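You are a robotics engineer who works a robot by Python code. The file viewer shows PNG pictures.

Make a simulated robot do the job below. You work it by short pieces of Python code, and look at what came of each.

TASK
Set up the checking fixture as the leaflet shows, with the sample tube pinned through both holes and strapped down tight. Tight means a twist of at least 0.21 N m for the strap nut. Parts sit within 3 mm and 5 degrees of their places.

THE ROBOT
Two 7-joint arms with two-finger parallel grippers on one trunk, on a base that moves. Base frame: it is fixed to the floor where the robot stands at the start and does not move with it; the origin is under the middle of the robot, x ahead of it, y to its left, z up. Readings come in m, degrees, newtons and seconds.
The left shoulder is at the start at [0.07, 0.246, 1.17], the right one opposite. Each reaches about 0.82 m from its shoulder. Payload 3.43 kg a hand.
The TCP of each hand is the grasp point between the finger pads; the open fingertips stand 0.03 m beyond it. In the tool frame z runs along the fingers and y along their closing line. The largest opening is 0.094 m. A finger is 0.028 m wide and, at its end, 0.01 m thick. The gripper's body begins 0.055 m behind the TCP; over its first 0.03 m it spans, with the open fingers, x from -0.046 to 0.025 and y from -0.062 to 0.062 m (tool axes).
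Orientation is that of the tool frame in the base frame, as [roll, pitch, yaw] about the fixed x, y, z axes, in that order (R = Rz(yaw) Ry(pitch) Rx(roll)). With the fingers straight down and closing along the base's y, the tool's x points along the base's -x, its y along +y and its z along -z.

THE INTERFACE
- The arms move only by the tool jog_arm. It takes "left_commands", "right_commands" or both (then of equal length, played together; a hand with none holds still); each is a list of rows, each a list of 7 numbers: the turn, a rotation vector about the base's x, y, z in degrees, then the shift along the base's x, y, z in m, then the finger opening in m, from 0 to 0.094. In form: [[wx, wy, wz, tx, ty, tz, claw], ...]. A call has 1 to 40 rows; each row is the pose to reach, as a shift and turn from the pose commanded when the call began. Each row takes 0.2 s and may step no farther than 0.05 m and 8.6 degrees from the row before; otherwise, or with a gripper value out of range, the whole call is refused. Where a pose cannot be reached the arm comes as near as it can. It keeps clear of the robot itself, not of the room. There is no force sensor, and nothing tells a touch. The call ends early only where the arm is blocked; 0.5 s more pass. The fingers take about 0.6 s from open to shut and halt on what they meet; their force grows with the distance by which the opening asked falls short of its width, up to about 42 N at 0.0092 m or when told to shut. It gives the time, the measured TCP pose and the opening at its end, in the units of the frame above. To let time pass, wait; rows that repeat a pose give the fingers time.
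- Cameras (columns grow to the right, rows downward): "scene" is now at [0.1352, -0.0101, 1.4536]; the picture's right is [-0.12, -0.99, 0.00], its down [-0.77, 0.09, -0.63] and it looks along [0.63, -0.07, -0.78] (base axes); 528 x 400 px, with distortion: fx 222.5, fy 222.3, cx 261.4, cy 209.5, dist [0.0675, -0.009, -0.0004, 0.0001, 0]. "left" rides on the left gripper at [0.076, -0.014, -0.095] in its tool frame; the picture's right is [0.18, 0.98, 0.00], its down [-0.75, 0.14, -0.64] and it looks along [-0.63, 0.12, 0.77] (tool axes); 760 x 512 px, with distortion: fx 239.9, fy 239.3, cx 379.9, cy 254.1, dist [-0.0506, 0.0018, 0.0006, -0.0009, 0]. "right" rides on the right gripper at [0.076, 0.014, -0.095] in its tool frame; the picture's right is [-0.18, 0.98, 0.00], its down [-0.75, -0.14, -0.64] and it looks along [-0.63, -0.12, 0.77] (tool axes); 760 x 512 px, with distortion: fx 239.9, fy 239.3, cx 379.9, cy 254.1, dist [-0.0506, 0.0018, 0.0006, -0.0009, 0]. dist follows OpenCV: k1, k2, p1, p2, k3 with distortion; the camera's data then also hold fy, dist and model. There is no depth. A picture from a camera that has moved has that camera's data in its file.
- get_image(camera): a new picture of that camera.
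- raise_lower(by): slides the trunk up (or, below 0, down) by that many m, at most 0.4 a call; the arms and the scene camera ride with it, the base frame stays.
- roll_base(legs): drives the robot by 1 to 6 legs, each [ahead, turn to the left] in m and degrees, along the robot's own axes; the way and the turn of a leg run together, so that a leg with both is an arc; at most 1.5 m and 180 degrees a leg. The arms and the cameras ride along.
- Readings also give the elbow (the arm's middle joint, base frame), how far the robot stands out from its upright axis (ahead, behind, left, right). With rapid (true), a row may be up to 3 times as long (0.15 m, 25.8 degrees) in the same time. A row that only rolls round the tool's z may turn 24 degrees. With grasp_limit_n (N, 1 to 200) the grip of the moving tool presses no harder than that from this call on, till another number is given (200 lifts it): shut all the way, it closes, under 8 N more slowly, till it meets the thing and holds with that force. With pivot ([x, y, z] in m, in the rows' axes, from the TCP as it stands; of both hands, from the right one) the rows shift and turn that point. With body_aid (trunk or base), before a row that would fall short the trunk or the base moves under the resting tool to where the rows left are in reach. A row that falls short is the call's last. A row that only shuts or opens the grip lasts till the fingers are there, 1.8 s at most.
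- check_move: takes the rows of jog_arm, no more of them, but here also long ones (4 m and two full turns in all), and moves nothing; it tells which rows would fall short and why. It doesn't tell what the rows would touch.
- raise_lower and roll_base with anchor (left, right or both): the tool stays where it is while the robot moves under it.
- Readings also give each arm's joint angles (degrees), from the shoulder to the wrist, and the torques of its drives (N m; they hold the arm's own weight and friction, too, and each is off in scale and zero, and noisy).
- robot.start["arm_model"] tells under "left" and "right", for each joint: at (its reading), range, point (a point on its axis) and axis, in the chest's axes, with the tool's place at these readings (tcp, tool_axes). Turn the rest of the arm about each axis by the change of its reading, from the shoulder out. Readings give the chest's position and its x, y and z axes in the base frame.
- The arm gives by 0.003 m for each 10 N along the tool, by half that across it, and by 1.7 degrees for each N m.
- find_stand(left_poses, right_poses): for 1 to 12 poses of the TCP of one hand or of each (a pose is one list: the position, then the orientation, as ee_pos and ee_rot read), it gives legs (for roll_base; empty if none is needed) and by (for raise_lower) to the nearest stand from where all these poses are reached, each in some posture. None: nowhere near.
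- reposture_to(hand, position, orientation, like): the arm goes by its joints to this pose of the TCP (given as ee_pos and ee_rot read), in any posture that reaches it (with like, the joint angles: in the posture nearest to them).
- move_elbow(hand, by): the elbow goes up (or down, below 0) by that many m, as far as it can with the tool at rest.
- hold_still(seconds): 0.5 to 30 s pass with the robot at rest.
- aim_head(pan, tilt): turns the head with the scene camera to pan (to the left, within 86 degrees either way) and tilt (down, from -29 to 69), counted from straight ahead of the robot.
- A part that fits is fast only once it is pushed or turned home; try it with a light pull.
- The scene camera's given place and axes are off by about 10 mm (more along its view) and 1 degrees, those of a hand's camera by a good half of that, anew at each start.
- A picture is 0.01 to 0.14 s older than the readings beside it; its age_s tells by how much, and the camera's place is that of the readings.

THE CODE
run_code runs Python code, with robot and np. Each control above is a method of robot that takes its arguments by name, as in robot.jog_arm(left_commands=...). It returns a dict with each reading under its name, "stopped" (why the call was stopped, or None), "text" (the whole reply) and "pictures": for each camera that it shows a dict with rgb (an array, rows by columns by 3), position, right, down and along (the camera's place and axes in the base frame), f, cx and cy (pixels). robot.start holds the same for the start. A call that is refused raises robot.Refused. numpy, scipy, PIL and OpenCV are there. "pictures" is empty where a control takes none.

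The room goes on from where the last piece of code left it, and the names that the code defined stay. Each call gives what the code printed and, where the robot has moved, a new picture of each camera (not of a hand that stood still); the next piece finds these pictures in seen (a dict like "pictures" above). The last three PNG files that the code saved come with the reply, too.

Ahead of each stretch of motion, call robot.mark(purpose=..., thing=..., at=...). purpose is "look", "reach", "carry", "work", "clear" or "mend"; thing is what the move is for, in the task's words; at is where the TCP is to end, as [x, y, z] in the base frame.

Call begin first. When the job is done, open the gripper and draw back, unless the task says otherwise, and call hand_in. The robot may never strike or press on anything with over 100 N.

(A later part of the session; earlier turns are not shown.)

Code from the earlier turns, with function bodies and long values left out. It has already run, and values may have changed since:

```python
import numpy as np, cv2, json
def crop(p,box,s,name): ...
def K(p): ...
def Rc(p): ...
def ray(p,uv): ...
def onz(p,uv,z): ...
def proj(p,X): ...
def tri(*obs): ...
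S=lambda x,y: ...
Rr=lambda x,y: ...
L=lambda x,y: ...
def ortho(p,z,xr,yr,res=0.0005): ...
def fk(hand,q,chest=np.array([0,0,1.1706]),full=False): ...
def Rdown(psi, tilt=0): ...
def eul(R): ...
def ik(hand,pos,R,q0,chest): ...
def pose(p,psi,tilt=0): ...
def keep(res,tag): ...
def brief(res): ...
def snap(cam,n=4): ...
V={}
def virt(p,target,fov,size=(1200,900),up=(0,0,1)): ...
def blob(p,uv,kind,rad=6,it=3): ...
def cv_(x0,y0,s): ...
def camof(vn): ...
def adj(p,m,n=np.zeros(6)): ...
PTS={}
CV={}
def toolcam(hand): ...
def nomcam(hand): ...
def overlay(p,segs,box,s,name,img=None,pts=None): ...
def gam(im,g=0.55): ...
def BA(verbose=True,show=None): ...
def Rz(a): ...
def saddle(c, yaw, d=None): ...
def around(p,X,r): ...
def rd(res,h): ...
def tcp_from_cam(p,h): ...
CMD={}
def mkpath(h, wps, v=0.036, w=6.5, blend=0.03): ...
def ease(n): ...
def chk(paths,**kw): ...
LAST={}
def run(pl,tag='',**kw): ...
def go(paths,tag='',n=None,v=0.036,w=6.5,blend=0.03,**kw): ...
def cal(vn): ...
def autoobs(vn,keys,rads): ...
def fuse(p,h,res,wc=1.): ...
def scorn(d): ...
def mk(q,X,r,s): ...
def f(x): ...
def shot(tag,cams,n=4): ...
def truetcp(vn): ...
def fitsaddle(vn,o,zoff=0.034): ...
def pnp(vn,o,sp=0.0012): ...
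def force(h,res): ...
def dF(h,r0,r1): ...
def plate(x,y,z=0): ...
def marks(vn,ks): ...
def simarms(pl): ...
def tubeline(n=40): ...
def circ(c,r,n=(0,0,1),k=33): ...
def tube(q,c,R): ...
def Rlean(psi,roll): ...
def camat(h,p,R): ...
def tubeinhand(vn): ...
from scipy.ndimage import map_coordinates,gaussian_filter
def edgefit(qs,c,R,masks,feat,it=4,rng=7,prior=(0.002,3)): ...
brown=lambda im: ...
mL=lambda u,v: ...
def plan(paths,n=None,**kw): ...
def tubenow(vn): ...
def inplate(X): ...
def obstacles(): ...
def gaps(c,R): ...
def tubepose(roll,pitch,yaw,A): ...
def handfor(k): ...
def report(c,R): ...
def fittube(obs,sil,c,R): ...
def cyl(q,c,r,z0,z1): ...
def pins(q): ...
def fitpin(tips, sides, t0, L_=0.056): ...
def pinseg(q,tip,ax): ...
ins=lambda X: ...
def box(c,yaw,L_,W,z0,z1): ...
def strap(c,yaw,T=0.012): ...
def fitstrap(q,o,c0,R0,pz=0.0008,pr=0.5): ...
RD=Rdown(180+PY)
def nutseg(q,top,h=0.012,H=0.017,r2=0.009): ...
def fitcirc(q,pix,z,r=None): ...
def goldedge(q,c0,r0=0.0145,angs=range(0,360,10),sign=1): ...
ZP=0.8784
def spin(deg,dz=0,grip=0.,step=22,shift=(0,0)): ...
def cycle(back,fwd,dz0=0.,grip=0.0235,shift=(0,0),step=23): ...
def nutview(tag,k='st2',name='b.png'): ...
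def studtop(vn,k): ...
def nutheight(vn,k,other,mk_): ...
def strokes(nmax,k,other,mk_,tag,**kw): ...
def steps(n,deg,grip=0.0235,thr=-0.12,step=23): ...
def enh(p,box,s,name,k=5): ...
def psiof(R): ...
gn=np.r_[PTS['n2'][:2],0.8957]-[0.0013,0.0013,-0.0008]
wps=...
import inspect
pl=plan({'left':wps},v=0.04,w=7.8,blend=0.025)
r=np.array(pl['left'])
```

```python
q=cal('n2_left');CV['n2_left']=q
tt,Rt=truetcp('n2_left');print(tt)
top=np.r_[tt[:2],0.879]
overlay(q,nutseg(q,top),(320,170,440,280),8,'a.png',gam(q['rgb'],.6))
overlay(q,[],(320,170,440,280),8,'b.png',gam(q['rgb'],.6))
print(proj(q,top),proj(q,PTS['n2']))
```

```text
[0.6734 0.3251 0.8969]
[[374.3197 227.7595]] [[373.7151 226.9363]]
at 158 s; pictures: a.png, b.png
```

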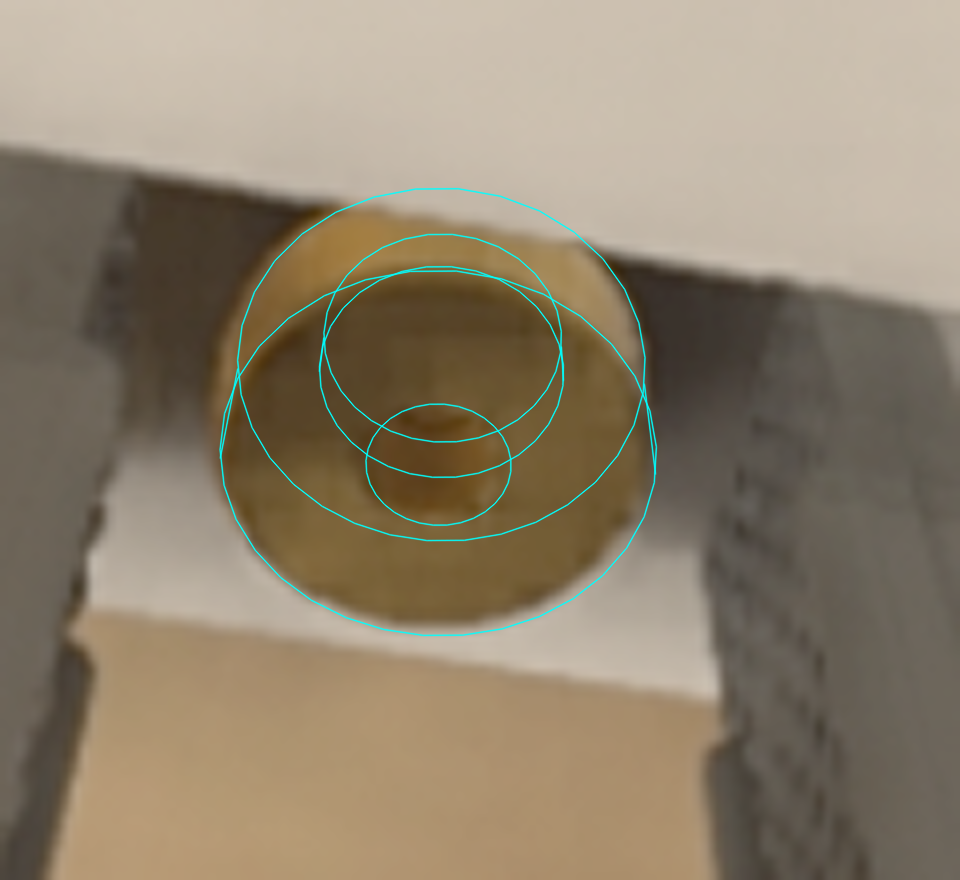

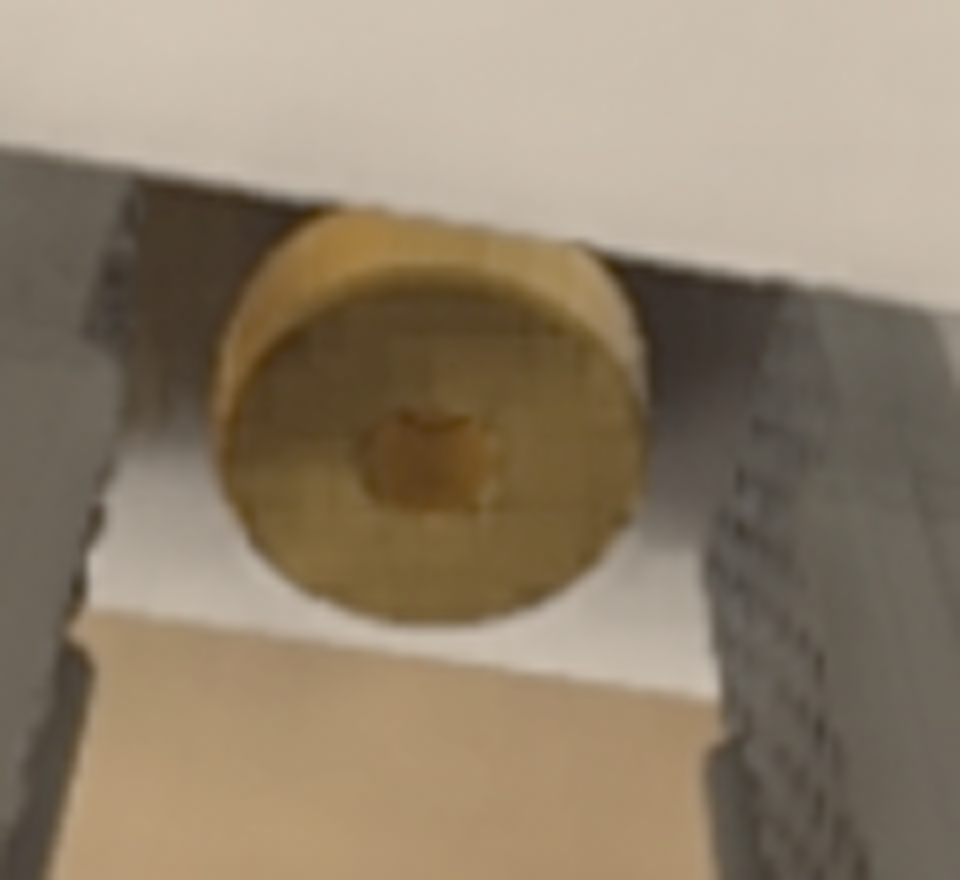

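```python
res=run({'left':[[0,0,0,0,0,0,0.]]},'grip n2')
l0=CMD['left'][0].copy();offL=np.array([-0.0002,0.0013,-0.0008])
tn=np.r_[PTS['st1'][:2],1.027]-offL;RN=Rdown(257)
wps=[(l0+[0,0,0.06],RD,0),(l0+[-0.02,-0.05,0.135],Rdown(193),0),(tn+[0.003,0.01,0.01],RN,0),(tn,RN,0)]
pl=plan({'left':wps},v=0.04,w=7.5,blend=0.025);print(len(pl['left']))
print(robot.check_move(left_commands=pl['left'])['text'])
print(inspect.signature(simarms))
```

```text
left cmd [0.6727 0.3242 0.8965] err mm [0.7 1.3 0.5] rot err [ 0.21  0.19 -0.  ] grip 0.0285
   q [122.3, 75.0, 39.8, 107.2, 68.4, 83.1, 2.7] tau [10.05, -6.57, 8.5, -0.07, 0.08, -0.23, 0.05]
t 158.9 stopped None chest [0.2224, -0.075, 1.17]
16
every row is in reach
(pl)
at 159 s; pictures: scene, left
```

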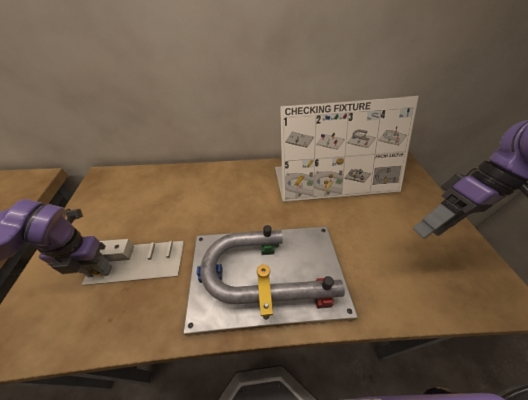

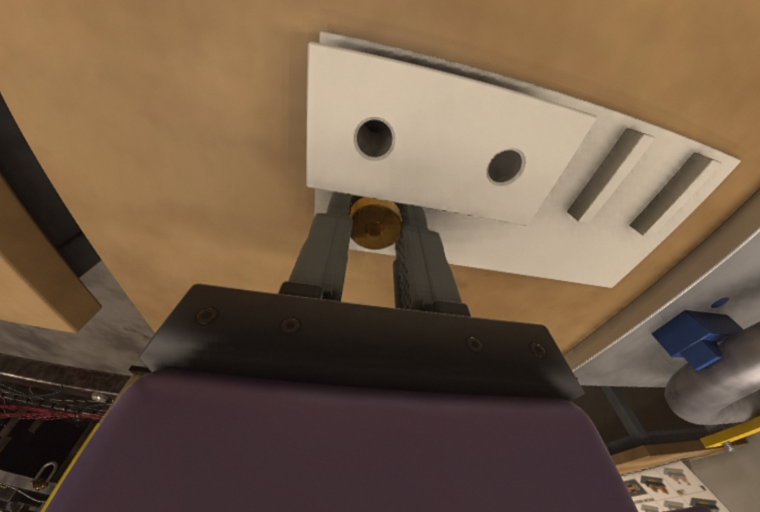

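```python
robot.mark(purpose='carry',thing='second strap nut',at=[float(PTS['st1'][0]),float(PTS['st1'][1]),0.989])
res=run(pl,'carry n2')
shot('m2',['left','right'],4)
q=cal('m2_left')
P=np.array([PTS[k] for k in ['sNR','sNL','sFL','sFR','red','green','blue','st1','st2']])
overlay(q,[],(0,0,760,512),2,'a.png',gam(q['rgb'],.7),pts=P)
print(dict(zip(['sNR','sNL','sFL','sFR','red','green','blue','st1','st2'],np.round(proj(q,P),1).tolist())))
```

```text
left cmd [ 0.5068 -0.104   1.0278] err mm [ 0.5 -0.3 -0.1] rot err [ 0.12  0.07 -0.1 ] grip 0.0285
   q [117.4, 15.0, 79.9, 123.0, 85.7, 88.3, 153.5] tau [10.74, 2.38, 7.56, -2.28, -0.1, -0.16, 0.09]
t 162.6 stopped None chest [0.2237, -0.0749, 1.1712]
{'sNR': [376.4, 289.3], 'sNL': [361.7, -126.8], 'sFL': [695.9, -83.5], 'sFR': [528.0, 287.3], 'red': [404.1, 276.1], 'green': [541.5, 198.7], 'blue': [572.2, -37.6], 'st1': [374.3, 187.4], 'st2': [474.5, 186.7]}
at 163 s; pictures: scene, left, a.png
```

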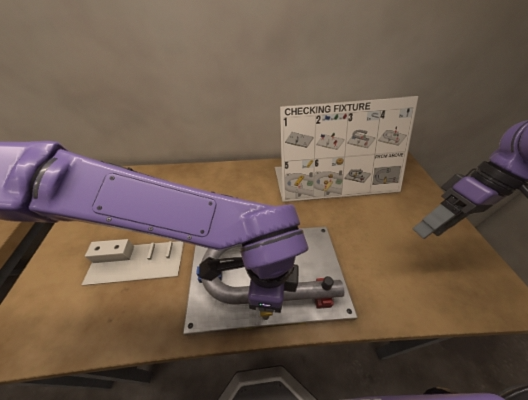

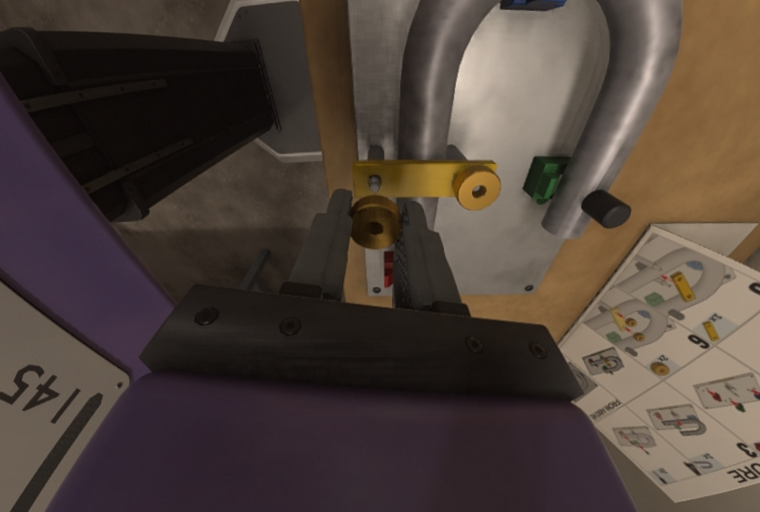

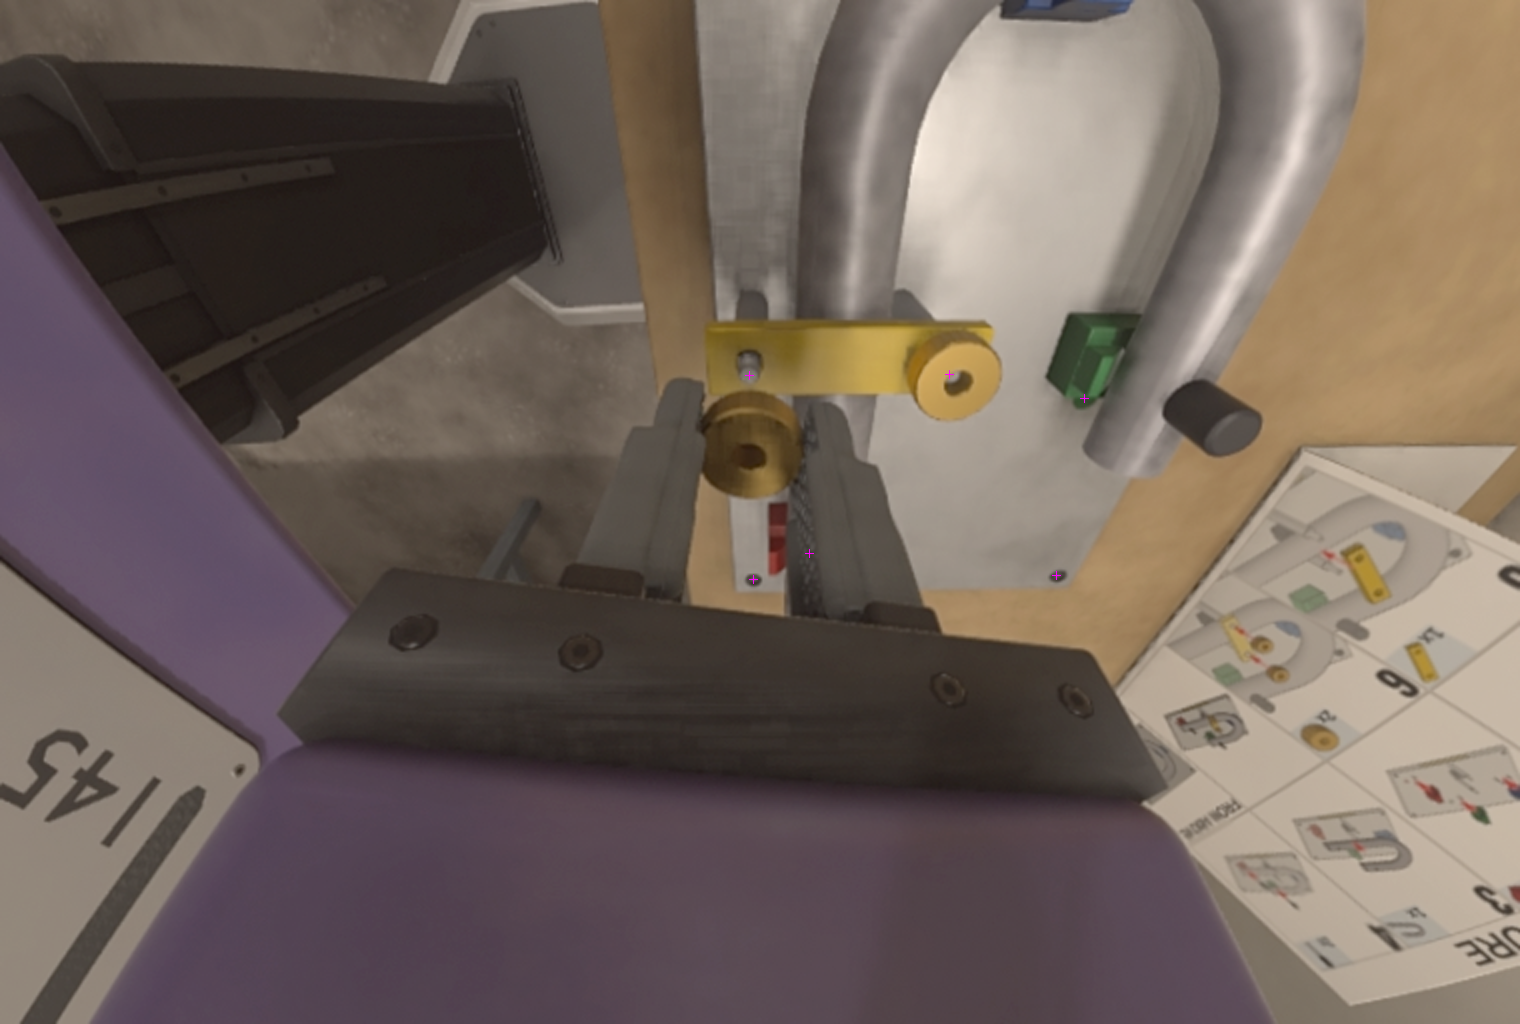

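```python
vn='m2_left'
o=marks(vn,{'sNR':5,'sFR':5});o['st1']=studtop(vn,'st1');print(o)
pnp(vn,o);q=CV[vn];tt,Rt=truetcp(vn);print('tcp',tt,'stud',PTS['st1'],(tt-PTS['st1'])*1e3)
top=tt+Rt@np.array([0,0,0.0164])
overlay(q,nutseg(q,top)+[circ(PTS['st1'],0.003)],(335,160,415,260),10,'a.png',gam(q['rgb'],.6))
overlay(q,[],(335,160,415,260),10,'b.png',gam(q['rgb'],.6))
print(proj(q,top))
```

```text
{'sNR': (np.float64(376.3455956969444), np.float64(289.58035155243726)), 'sFR': (np.float64(528.6292453636447), np.float64(287.66596017434966)), 'st1': array([373.9188, 187.4096])}
pnp res {'sNR': 0.0, 'sFR': 0.2, 'st1': 0.1} shift [ 0.3 -0.5 -0.9] [ 0.01  0.03 -0.04]
tcp [ 0.5077 -0.1046  1.0269] stud [ 0.5066 -0.1027  0.9596] [ 1.0464 -1.8567 67.2851]
[[374.2172 229.3265]]
at 163 s; pictures: a.png, b.png
```

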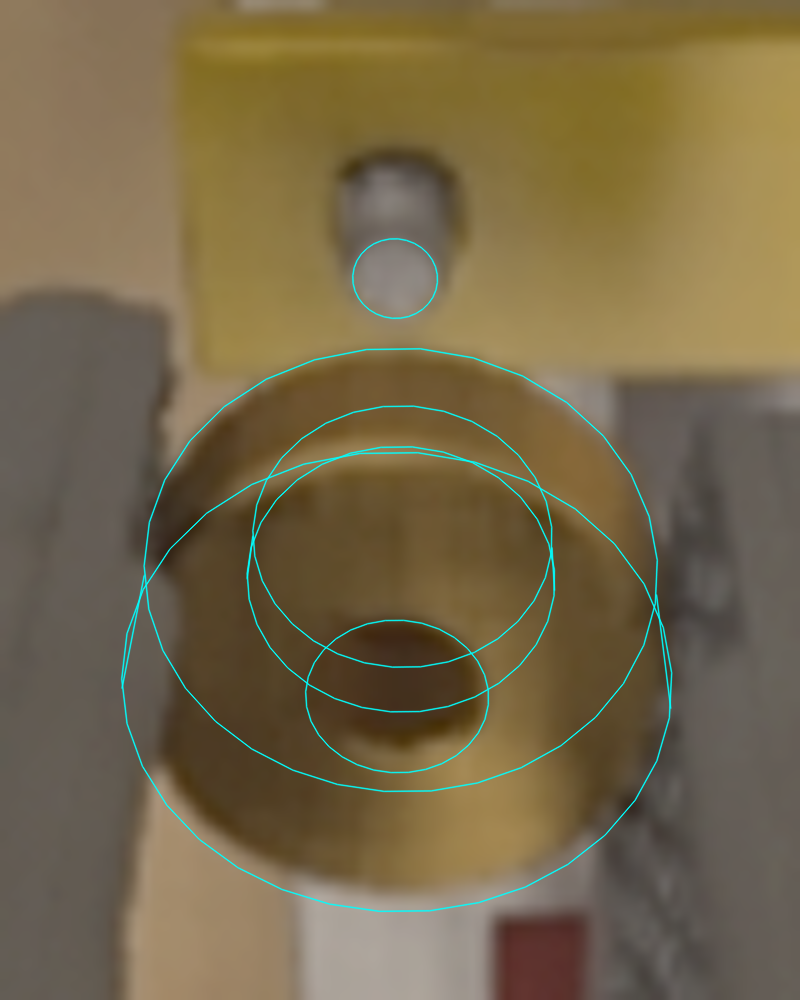

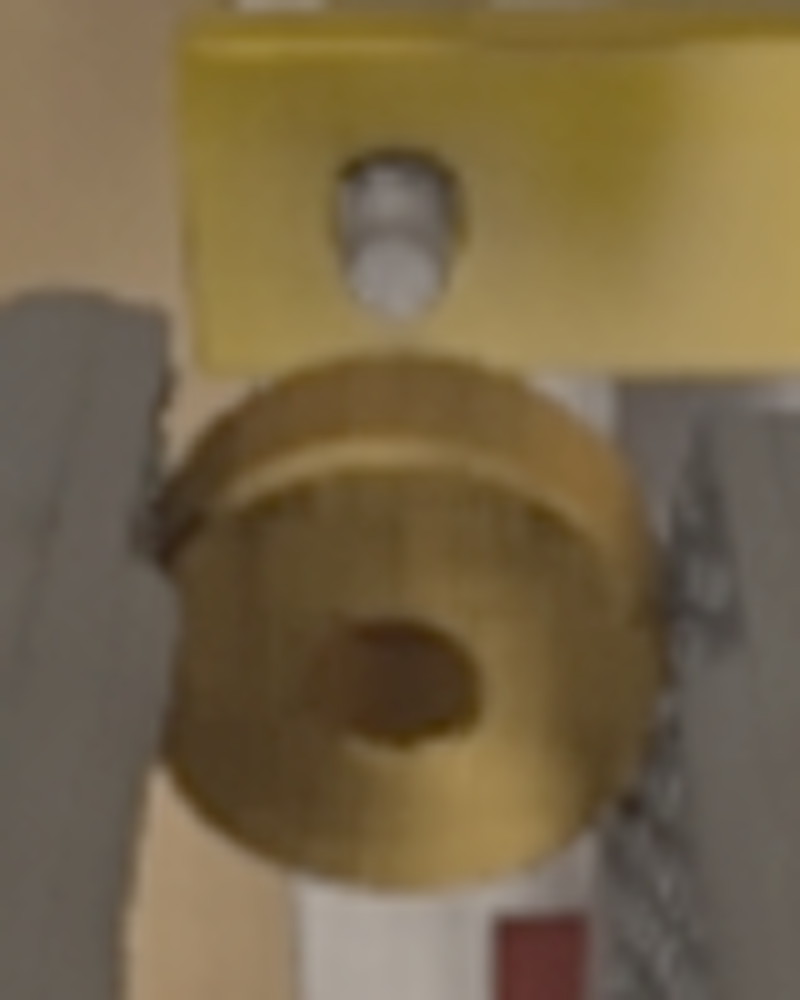

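```python
h=onz(q,np.array([374.35,227.95]),tt[2]-0.0176);print(h,(h-PTS['st1'])*1e3)
d=PTS['st1'][:2]-np.array(h).ravel()[:2];print(d)
rfree=LAST['res']
rows=[[0,0,0,d[0]*0.7,d[1]*0.7,-0.012,0],[0,0,0,d[0],d[1],-0.025,0],[0,0,0,d[0],d[1],-0.033,0],[0,0,0,d[0],d[1],-0.0378,0]]
res=run({'left':[[float(x) for x in r] for r in rows]},'set n2')
print(dF('left',rfree,res))
shot('s2',['left','right'],3)
vn='s2_left'
o=marks(vn,{'sNR':5,'sFR':5});print(o)
pnp(vn,o);q=CV[vn];tt,Rt=truetcp(vn);print('tcp',tt,inplate(tt),'stud',inplate(PTS['st1']))
top=tt+Rt@np.array([0,0,0.0176])
overlay(q,nutseg(q,top)+[circ(PTS['st1'],0.003)],(335,160,415,260),10,'a.png',gam(q['rgb'],.6))
q=cal('s2_right');overlay(q,[],(585,70,675,140),12,'b.png',gam(q['rgb'],.7))
```

```text
[ 0.5077 -0.1045  1.0093] [ 1.0757 -1.7239 49.6851]
[-0.0011  0.0017]
left cmd [ 0.5058 -0.1023  0.99  ] err mm [0.  0.9 1.5] rot err [ 0.02  0.1  -0.2 ] grip 0.0285
   q [114.1, 13.9, 76.1, 124.0, 81.7, 84.2, 157.0] tau [9.73, 0.63, 5.97, -1.32, 0.03, -0.07, 0.03]
t 163.7 stopped None chest [0.2235, -0.0742, 1.1715]
[-0.9176  0.2007 -5.6951]
{'sNR': (np.float64(378.92229447324195), np.float64(308.1023696181281)), 'sFR': (np.float64(540.9803360143842), np.float64(307.1222888471454))}
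pnp res {'sNR': 0.9, 'sFR': 0.6} shift [-1.6  0.1  1.8] [-0.05  0.12  0.04]
tcp [ 0.5045 -0.1019  0.9927] [[  1.8 197.5 114.3]] stud [[  4.  196.7  81.2]]
at 164 s; pictures: scene, left, a.png, b.png
```

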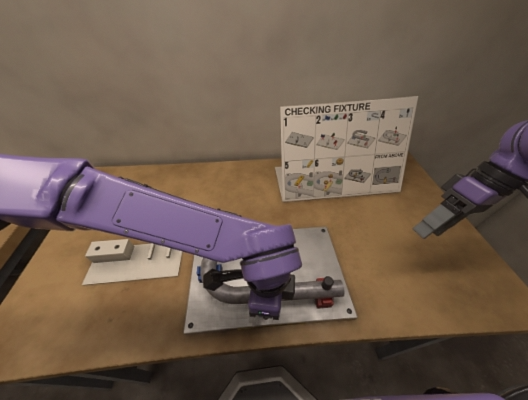

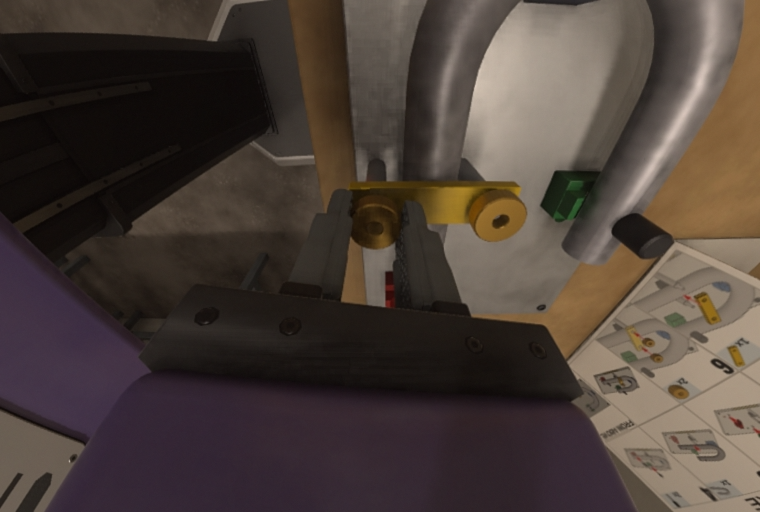

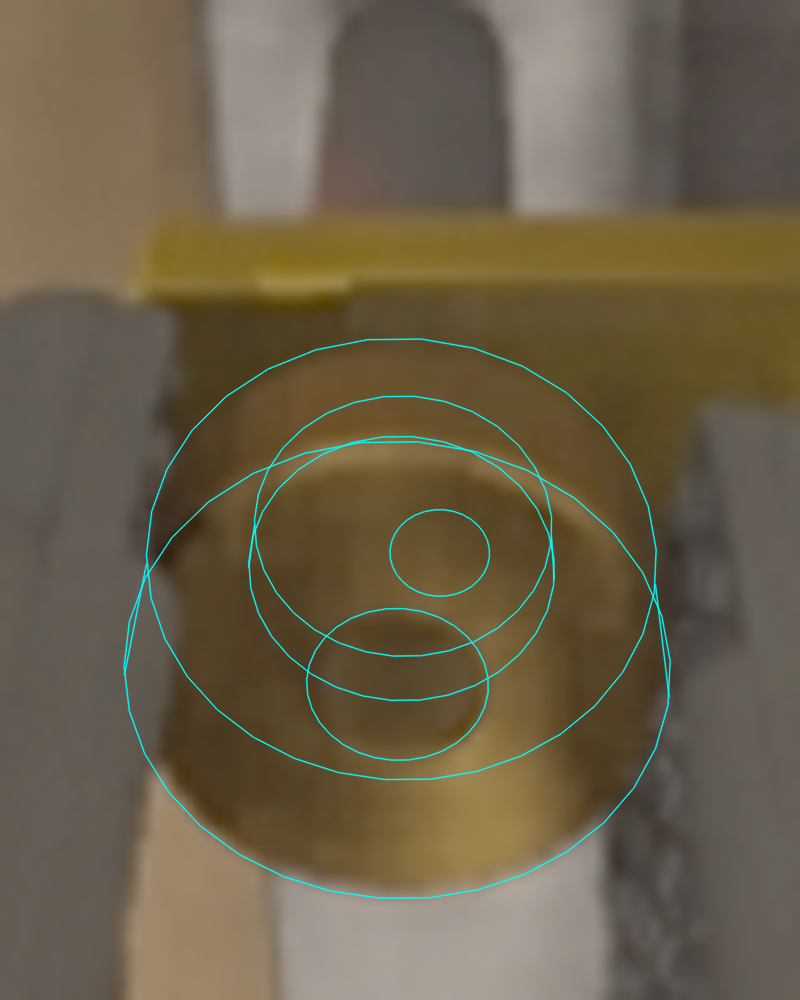

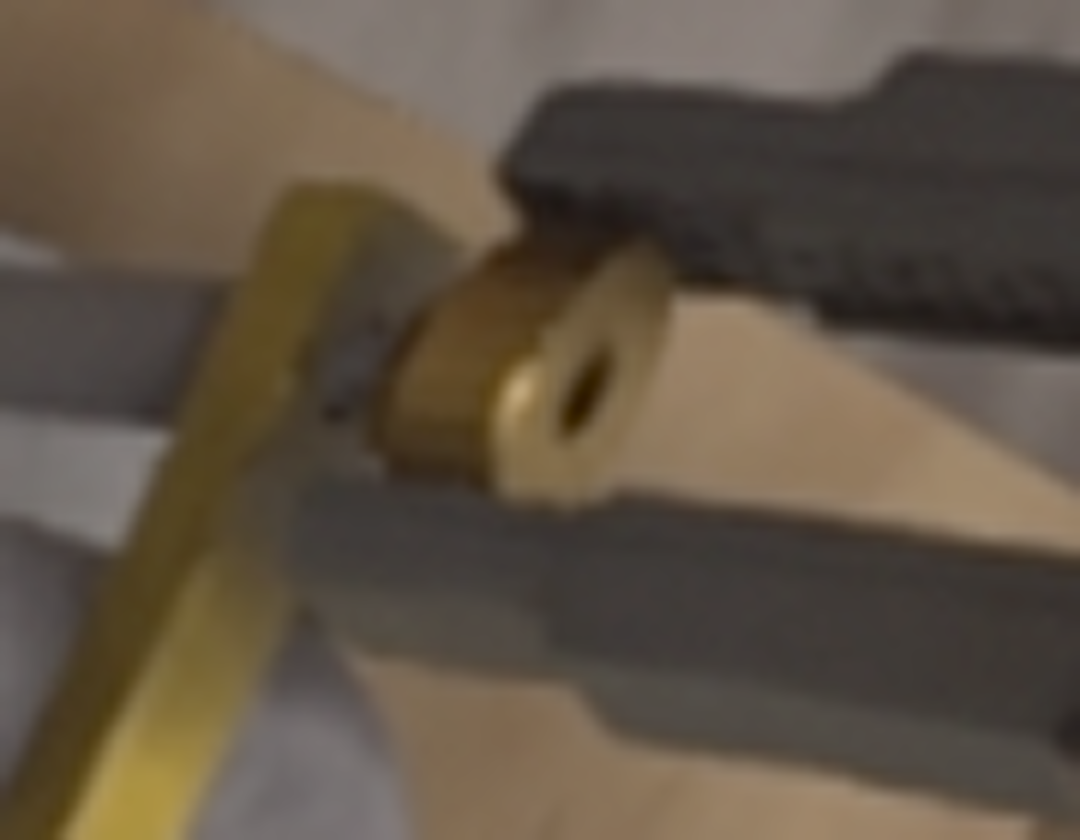

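```python
def nutblob(vn,c,q=None):
    q=q or cal(vn);im=q['rgb'].astype(float);g=gaussian_filter(im[...,0],0.6)
    a=proj(q,circ(c,0.0040)[:-1]);b=proj(q,circ(c,0.0056)[:-1]);best=None
    for du in np.arange(-4,4.1,.1):
        for dv in np.arange(-4,4.1,.1):
            s_=map_coordinates(g,[b[:,1]+dv,b[:,0]+du],order=1).mean()-map_coordinates(g,[a[:,1]+dv,a[:,0]+du],order=1).mean()
            if best is None or s_>best[0]: best=(s_,du,dv)
    return proj(q,c)[0]+best[1:]
c1=np.r_[PTS['st2'][:2],ZP+0.0886]
u=nutblob('m2_left',c1);print(u,proj(CV['m2_left'],c1));PTS['nut1']=np.array(onz(CV['m2_left'],u,c1[2])).ravel();print(inplate(PTS['nut1']),inplate(c1))
vn='s2_left';o=marks(vn,{'sFR':5});o['nut1']=nutblob(vn,PTS['nut1']);print(o)
pnp(vn,o);q=CV[vn];tt,Rt=truetcp(vn);print('tcp',tt,inplate(tt),'stud',inplate(PTS['st1']))
top=tt+Rt@np.array([0,0,0.0176]);print(inplate(top))
overlay(q,nutseg(q,top)+[circ(PTS['st1'],0.003)]+nutseg(q,PTS['nut1'])+cyl(q,PTS['st1'],0.006,ZP,ZP+0.06),(335,150,545,260),6,'a.png',gam(q['rgb'],.6))
```

```text
[478.6388 191.2598] [[478.2638 191.3302]]
[[ 76.1 196.6  88.6]] [[ 75.8 196.6  88.6]]
{'sFR': (np.float64(540.9803360143842), np.float64(307.1222888471454)), 'nut1': array([500.0866, 220.9274])}
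pnp res {'sFR': 0.2, 'nut1': 0.1} shift [ 0.2 -0.7  0.1] [ 0.01  0.03 -0.04]
tcp [ 0.5063 -0.1027  0.991 ] [[  3.7 196.8 112.6]] stud [[  4.  196.7  81.2]]
[[  3.7 196.8  95. ]]
at 164 s; pictures: a.png
```

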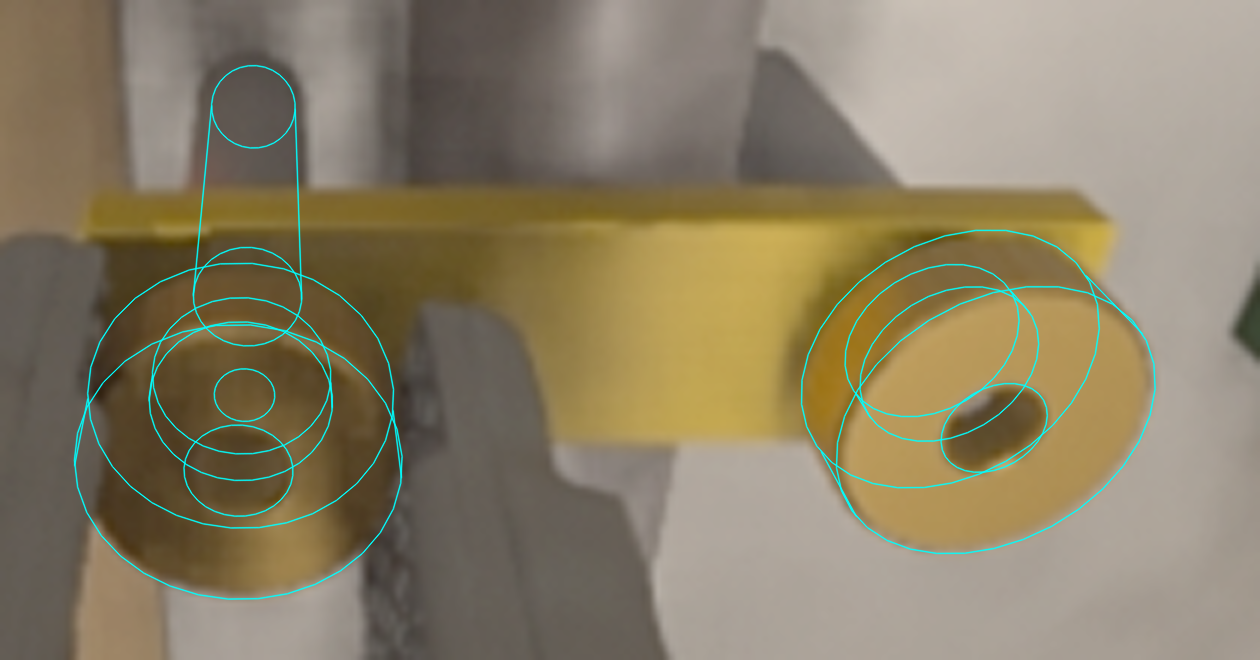

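```python
robot.mark(purpose='work',thing='second strap nut',at=[float(PTS['st1'][0]),float(PTS['st1'][1]),0.9845])
res=run({'left':spin(-315,-0.0011,step=19)},'n2 stroke0')
print(dF('left',rfree,res))
shot('t0',['left','right'],3)
q=cal('t0_left')
P=np.array([PTS[k] for k in ['sNR','sNL','sFL','sFR','red','green','blue','nut1']])
print(dict(zip(['sNR','sNL','sFL','sFR','red','green','blue','nut1'],np.round(proj(q,P),1).tolist())))
q=cal('t0_right');overlay(q,[],(585,70,675,140),12,'b.png',gam(q['rgb'],.7))
```

```text
left cmd [ 0.5058 -0.1023  0.9889] err mm [1.3 0.9 1.7] rot err [-0.14  0.03  0.4 ] grip 0.0285
   q [120.0, 12.5, 72.3, 124.3, 88.1, 77.6, -156.8] tau [9.51, 1.31, 5.83, -1.01, 0.28, 0.1, -0.02]
t 167.9 stopped None chest [0.2238, -0.0756, 1.1717]
[-1.8059  1.3289 -5.0753]
{'sNR': [262.8, 280.0], 'sNL': [573.6, -34.3], 'sFL': [652.6, 208.6], 'sFR': [391.8, 348.0], 'red': [302.3, 284.9], 'green': [452.1, 295.1], 'blue': [591.7, 174.5], 'nut1': [447.7, 284.5]}
at 168 s; pictures: scene, left, b.png
```

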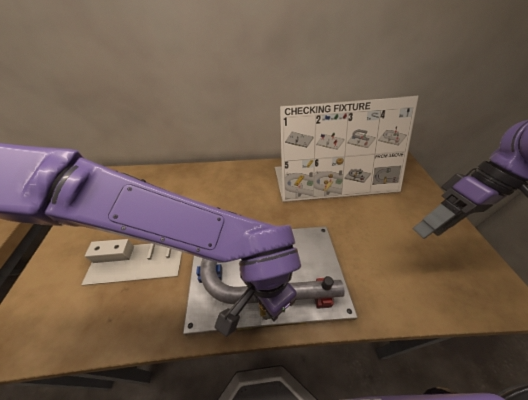

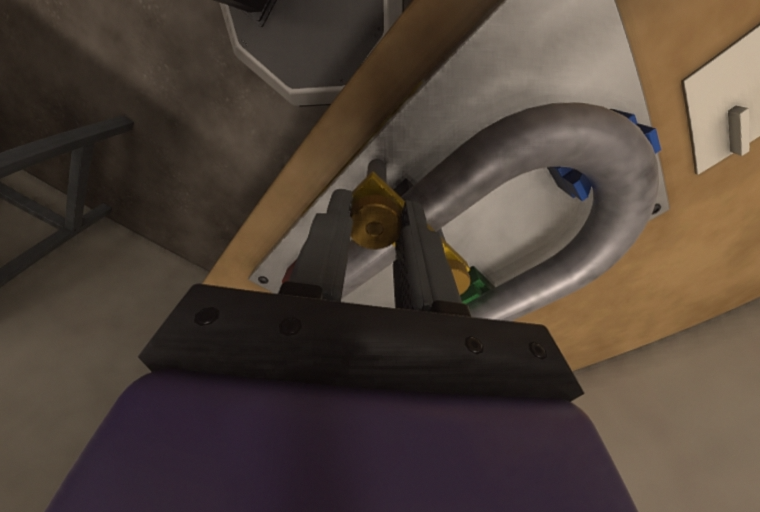

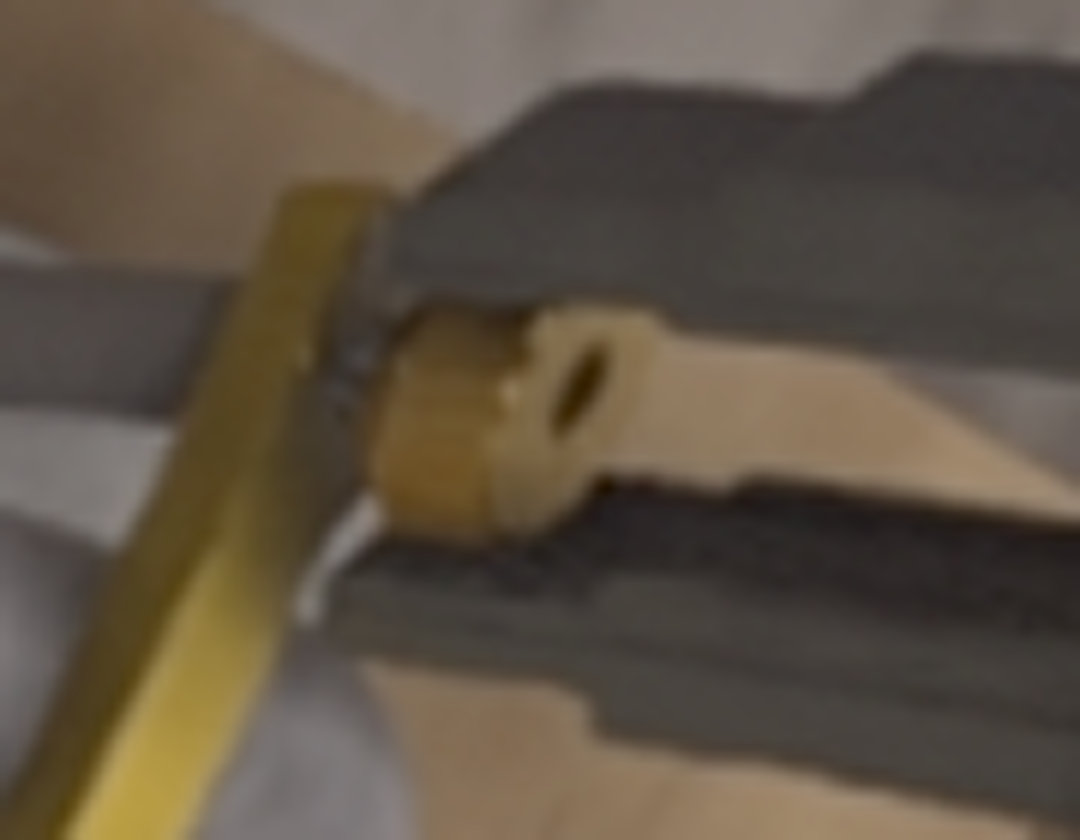

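```python
mk2={'sNR':5,'sFL':5}
try: nutheight('t0_left','st1',None,mk2)
except Exception as ex: print(ex)
res=run({'left':cycle(322,330,dz0=0.0015)},'n2 stroke1')
shot('t1',['left','right'],3)
try: nutheight('t1_left','st1',None,mk2)
except Exception as ex: print(ex)
q=cal('t1_right');overlay(q,[],(585,70,675,140),12,'b.png',gam(q['rgb'],.7))
```

```text
pnp res {'sNR': 0.1} shift [ 0.4 -0.1  0.3] [-0.01 -0.01  0.01]
t0_left nut top 94.2 tcp [[  4.5 197.1 111.8]]
left cmd [ 0.5058 -0.1023  0.9893] err mm [1.3 1.  0.3] rot err [-0.09 -0.04 -0.  ] grip 0.0291
   q [120.1, 12.4, 72.1, 124.4, 88.3, 77.4, -165.1] tau [10.22, 2.41, 6.99, -2.13, -0.03, -0.29, 0.01]
t 175.9 stopped None chest [0.2237, -0.0751, 1.172]
pnp res {'sNR': 0.5, 'sFL': 0.3} shift [-0.4 -0.4 -0.3] [-0.14  0.1   0.17]
t1_left nut top 93.8 tcp [[  3.7 197.1 110.8]]
at 176 s; pictures: scene, left, b.png
```

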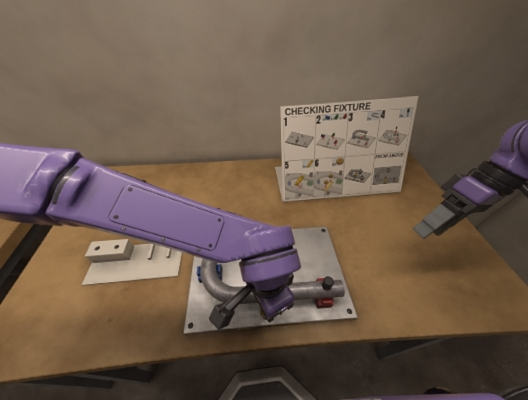

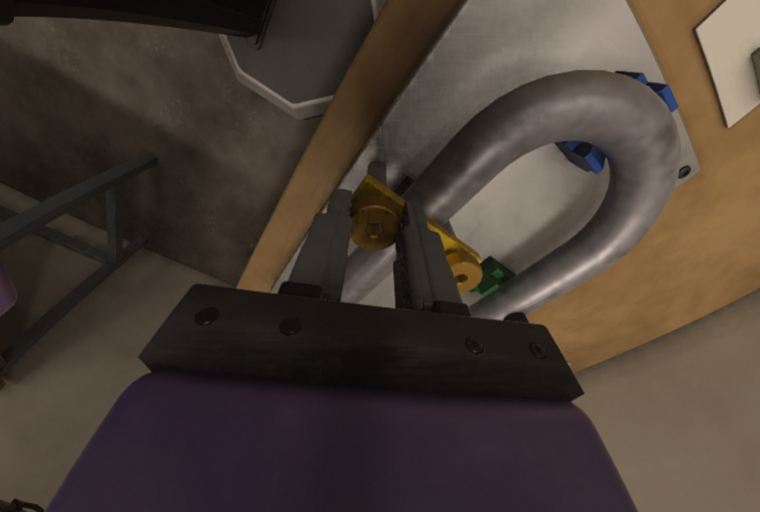

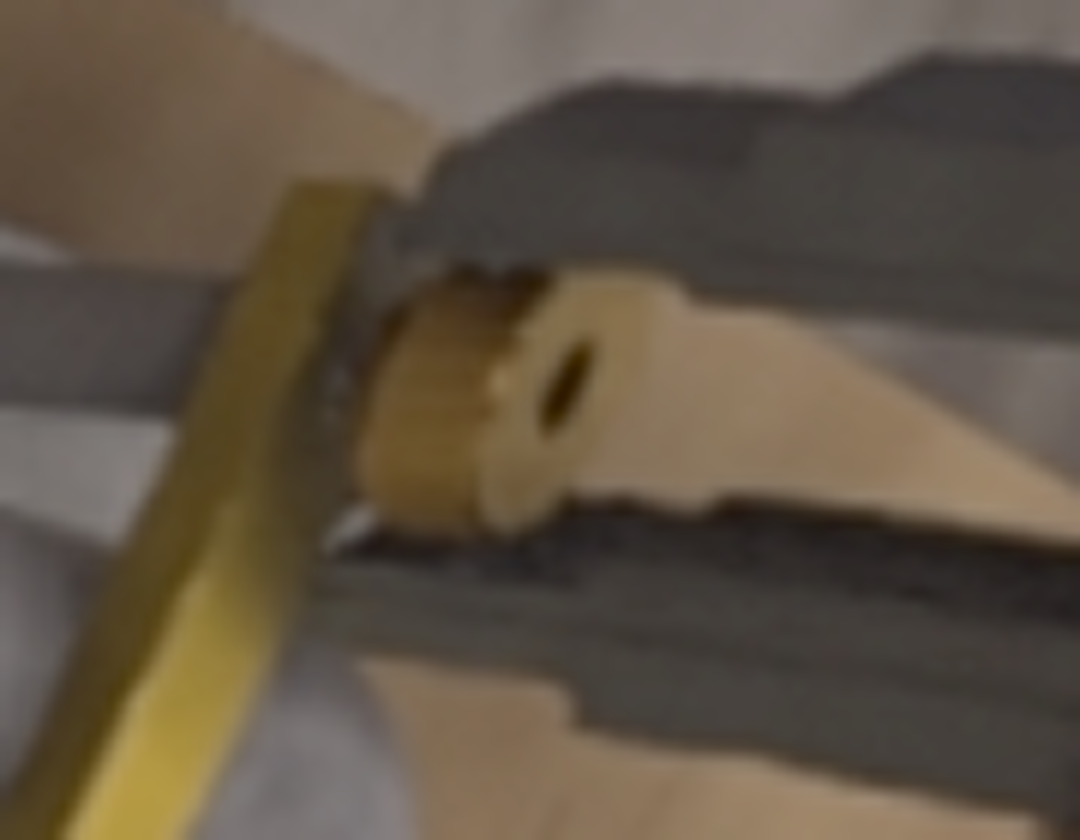

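```python
def holeR(tag):
    im=V[tag+'_right']['rgb'].astype(float);g=gaussian_filter(im[...,0],0.5);q=cal(tag+'_right');best=None
    for z in np.arange(0.084,0.099,0.0001):
        for dx in np.arange(-0.003,0.003,0.0003):
            c=np.r_[PTS['st1'][0]+dx,PTS['st1'][1],ZP+z];a=proj(q,circ(c,0.003)[:-1]);b=proj(q,circ(c,0.008)[:-1])
            s_=map_coordinates(g,[b[:,1],b[:,0]],order=1).mean()-map_coordinates(g,[a[:,1],a[:,0]],order=1).mean()
            if best is None or s_>best[0]: best=(s_,z,dx)
    print(tag,'hole by right cam z',round(best[1]*1e3,1),'dx',round(best[2]*1e3,1),round(best[0],1))
for t in ('s2','t0','t1'): holeR(t)
for i in (2,3):
    res=run({'left':cycle(330,330,shift=(-0.0004,-0.0003) if i==2 else (0,0))},f'n2 stroke{i}')
    shot(f't{i}',['left','right'],3);holeR(f't{i}')
    if res['stopped'] or res['left_joint torques'][6]<-0.12: break
q=cal(f't{i}_right');overlay(q,[],(585,70,675,140),12,'b.png',gam(q['rgb'],.7))
```

```text
s2 hole by right cam z 96.5 dx -0.0 40.7
t0 hole by right cam z 95.5 dx -0.6 38.6
t1 hole by right cam z 93.6 dx -1.5 45.0
left cmd [ 0.5054 -0.1026  0.9881] err mm [ 1.   0.4 -0.9] rot err [-0.1  -0.26 -0.2 ] grip 0.0296
   q [120.4, 12.1, 72.0, 124.3, 88.3, 77.2, -165.0] tau [9.83, 1.44, 6.63, -1.32, 0.49, 0.25, 0.01]
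t 184.0 stopped None chest [0.2231, -0.0756, 1.1691]
t2 hole by right cam z 93.3 dx -1.5 44.0
left cmd [ 0.5054 -0.1026  0.987 ] err mm [ 1.7  0.3 -1.4] rot err [-0.14 -0.17 -0.1 ] grip 0.0287
   q [119.6, 12.1, 72.0, 124.4, 87.3, 77.3, -164.6] tau [10.86, 1.58, 8.03, -1.55, 0.39, -0.04, -0.02]
t 192.4 stopped None chest [0.2242, -0.0754, 1.1709]
t3 hole by right cam z 92.4 dx 0.3 44.7
at 192 s; pictures: scene, left, b.png
```

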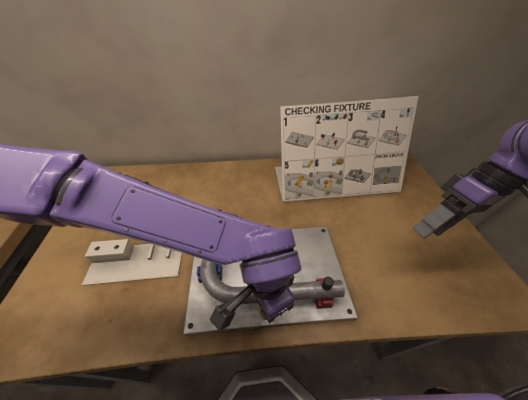

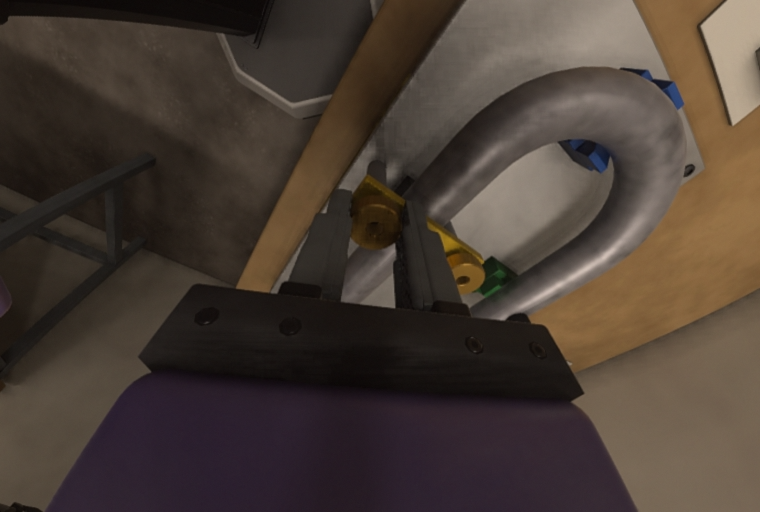

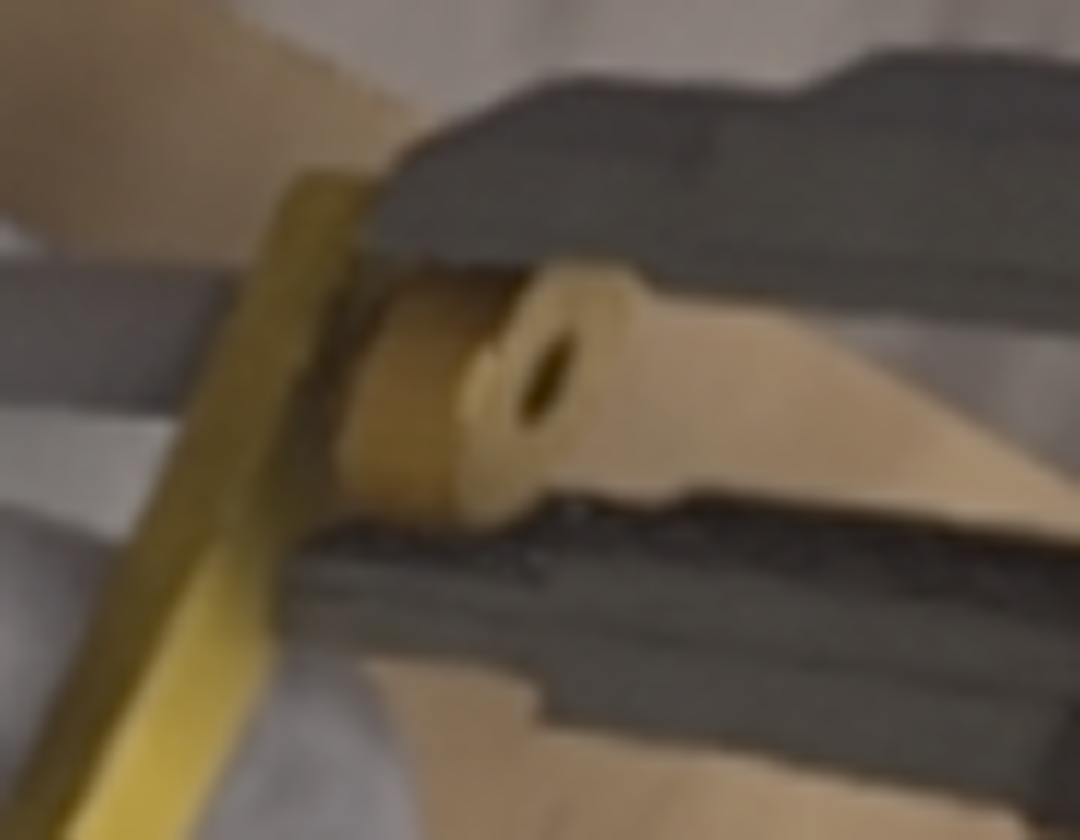

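```python
res=run({'left':cycle(330,330,dz0=0.0008)},'n2 stroke4')
shot('t4',['left','right'],3);holeR('t4')
try: nutheight('t4_left','st1',None,{'sFL':5})
except Exception as ex: print(ex)
if not(res['stopped'] or res['left_joint torques'][6]<-0.12):
    res=run({'left':cycle(330,120)},'n2 stroke5')
    res=steps(3,70)
    shot('t5',['left','right'],3);holeR('t5')
    q=cal('t5_right')
else: q=cal('t4_right')
overlay(q,[],(585,70,675,140),12,'b.png',gam(q['rgb'],.7))
```

```text
left cmd [ 0.5054 -0.1026  0.9866] err mm [ 1.4  0.6 -0.8] rot err [-0.01 -0.22  0.  ] grip 0.0287
   q [120.0, 12.0, 72.0, 124.4, 87.8, 77.4, -164.5] tau [10.23, 1.07, 7.14, -0.76, 0.53, -0.13, 0.0]
t 200.6 stopped None chest [0.2246, -0.0752, 1.1693]
t4 hole by right cam z 91.3 dx 0.3 45.2
pnp res {'sFL': 0.1} shift [-0.3 -0.7 -0.8] [-0.03  0.03 -0.02]
t4_left nut top 89.4 tcp [[  3.8 196.5 107. ]]
left cmd [ 0.5054 -0.1026  0.9862] err mm [ 0.   1.1 -2. ] rot err [-0.16  0.12 -0.1 ] grip 0.0291
   q [117.6, 12.8, 73.1, 124.3, 85.6, 79.3, 45.1] tau [10.83, 1.36, 7.28, -2.12, -0.08, -0.21, 0.01]
t 206.9 stopped None chest [0.2241, -0.0755, 1.1697]
left cmd [ 0.5054 -0.1026  0.986 ] err mm [ 0.2  1.9 -1.5] rot err [0.12 0.07 0.4 ] grip 0.0291
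   q [118.5, 12.3, 72.5, 124.1, 86.5, 78.7, -24.6] tau [10.65, 0.91, 7.27, -0.6, 0.25, -0.31, -0.2]
t 208.3 stopped None chest [0.2245, -0.0756, 1.1697]
t5 hole by right cam z 90.3 dx 0.6 32.6
at 208 s; pictures: scene, left, b.png
```

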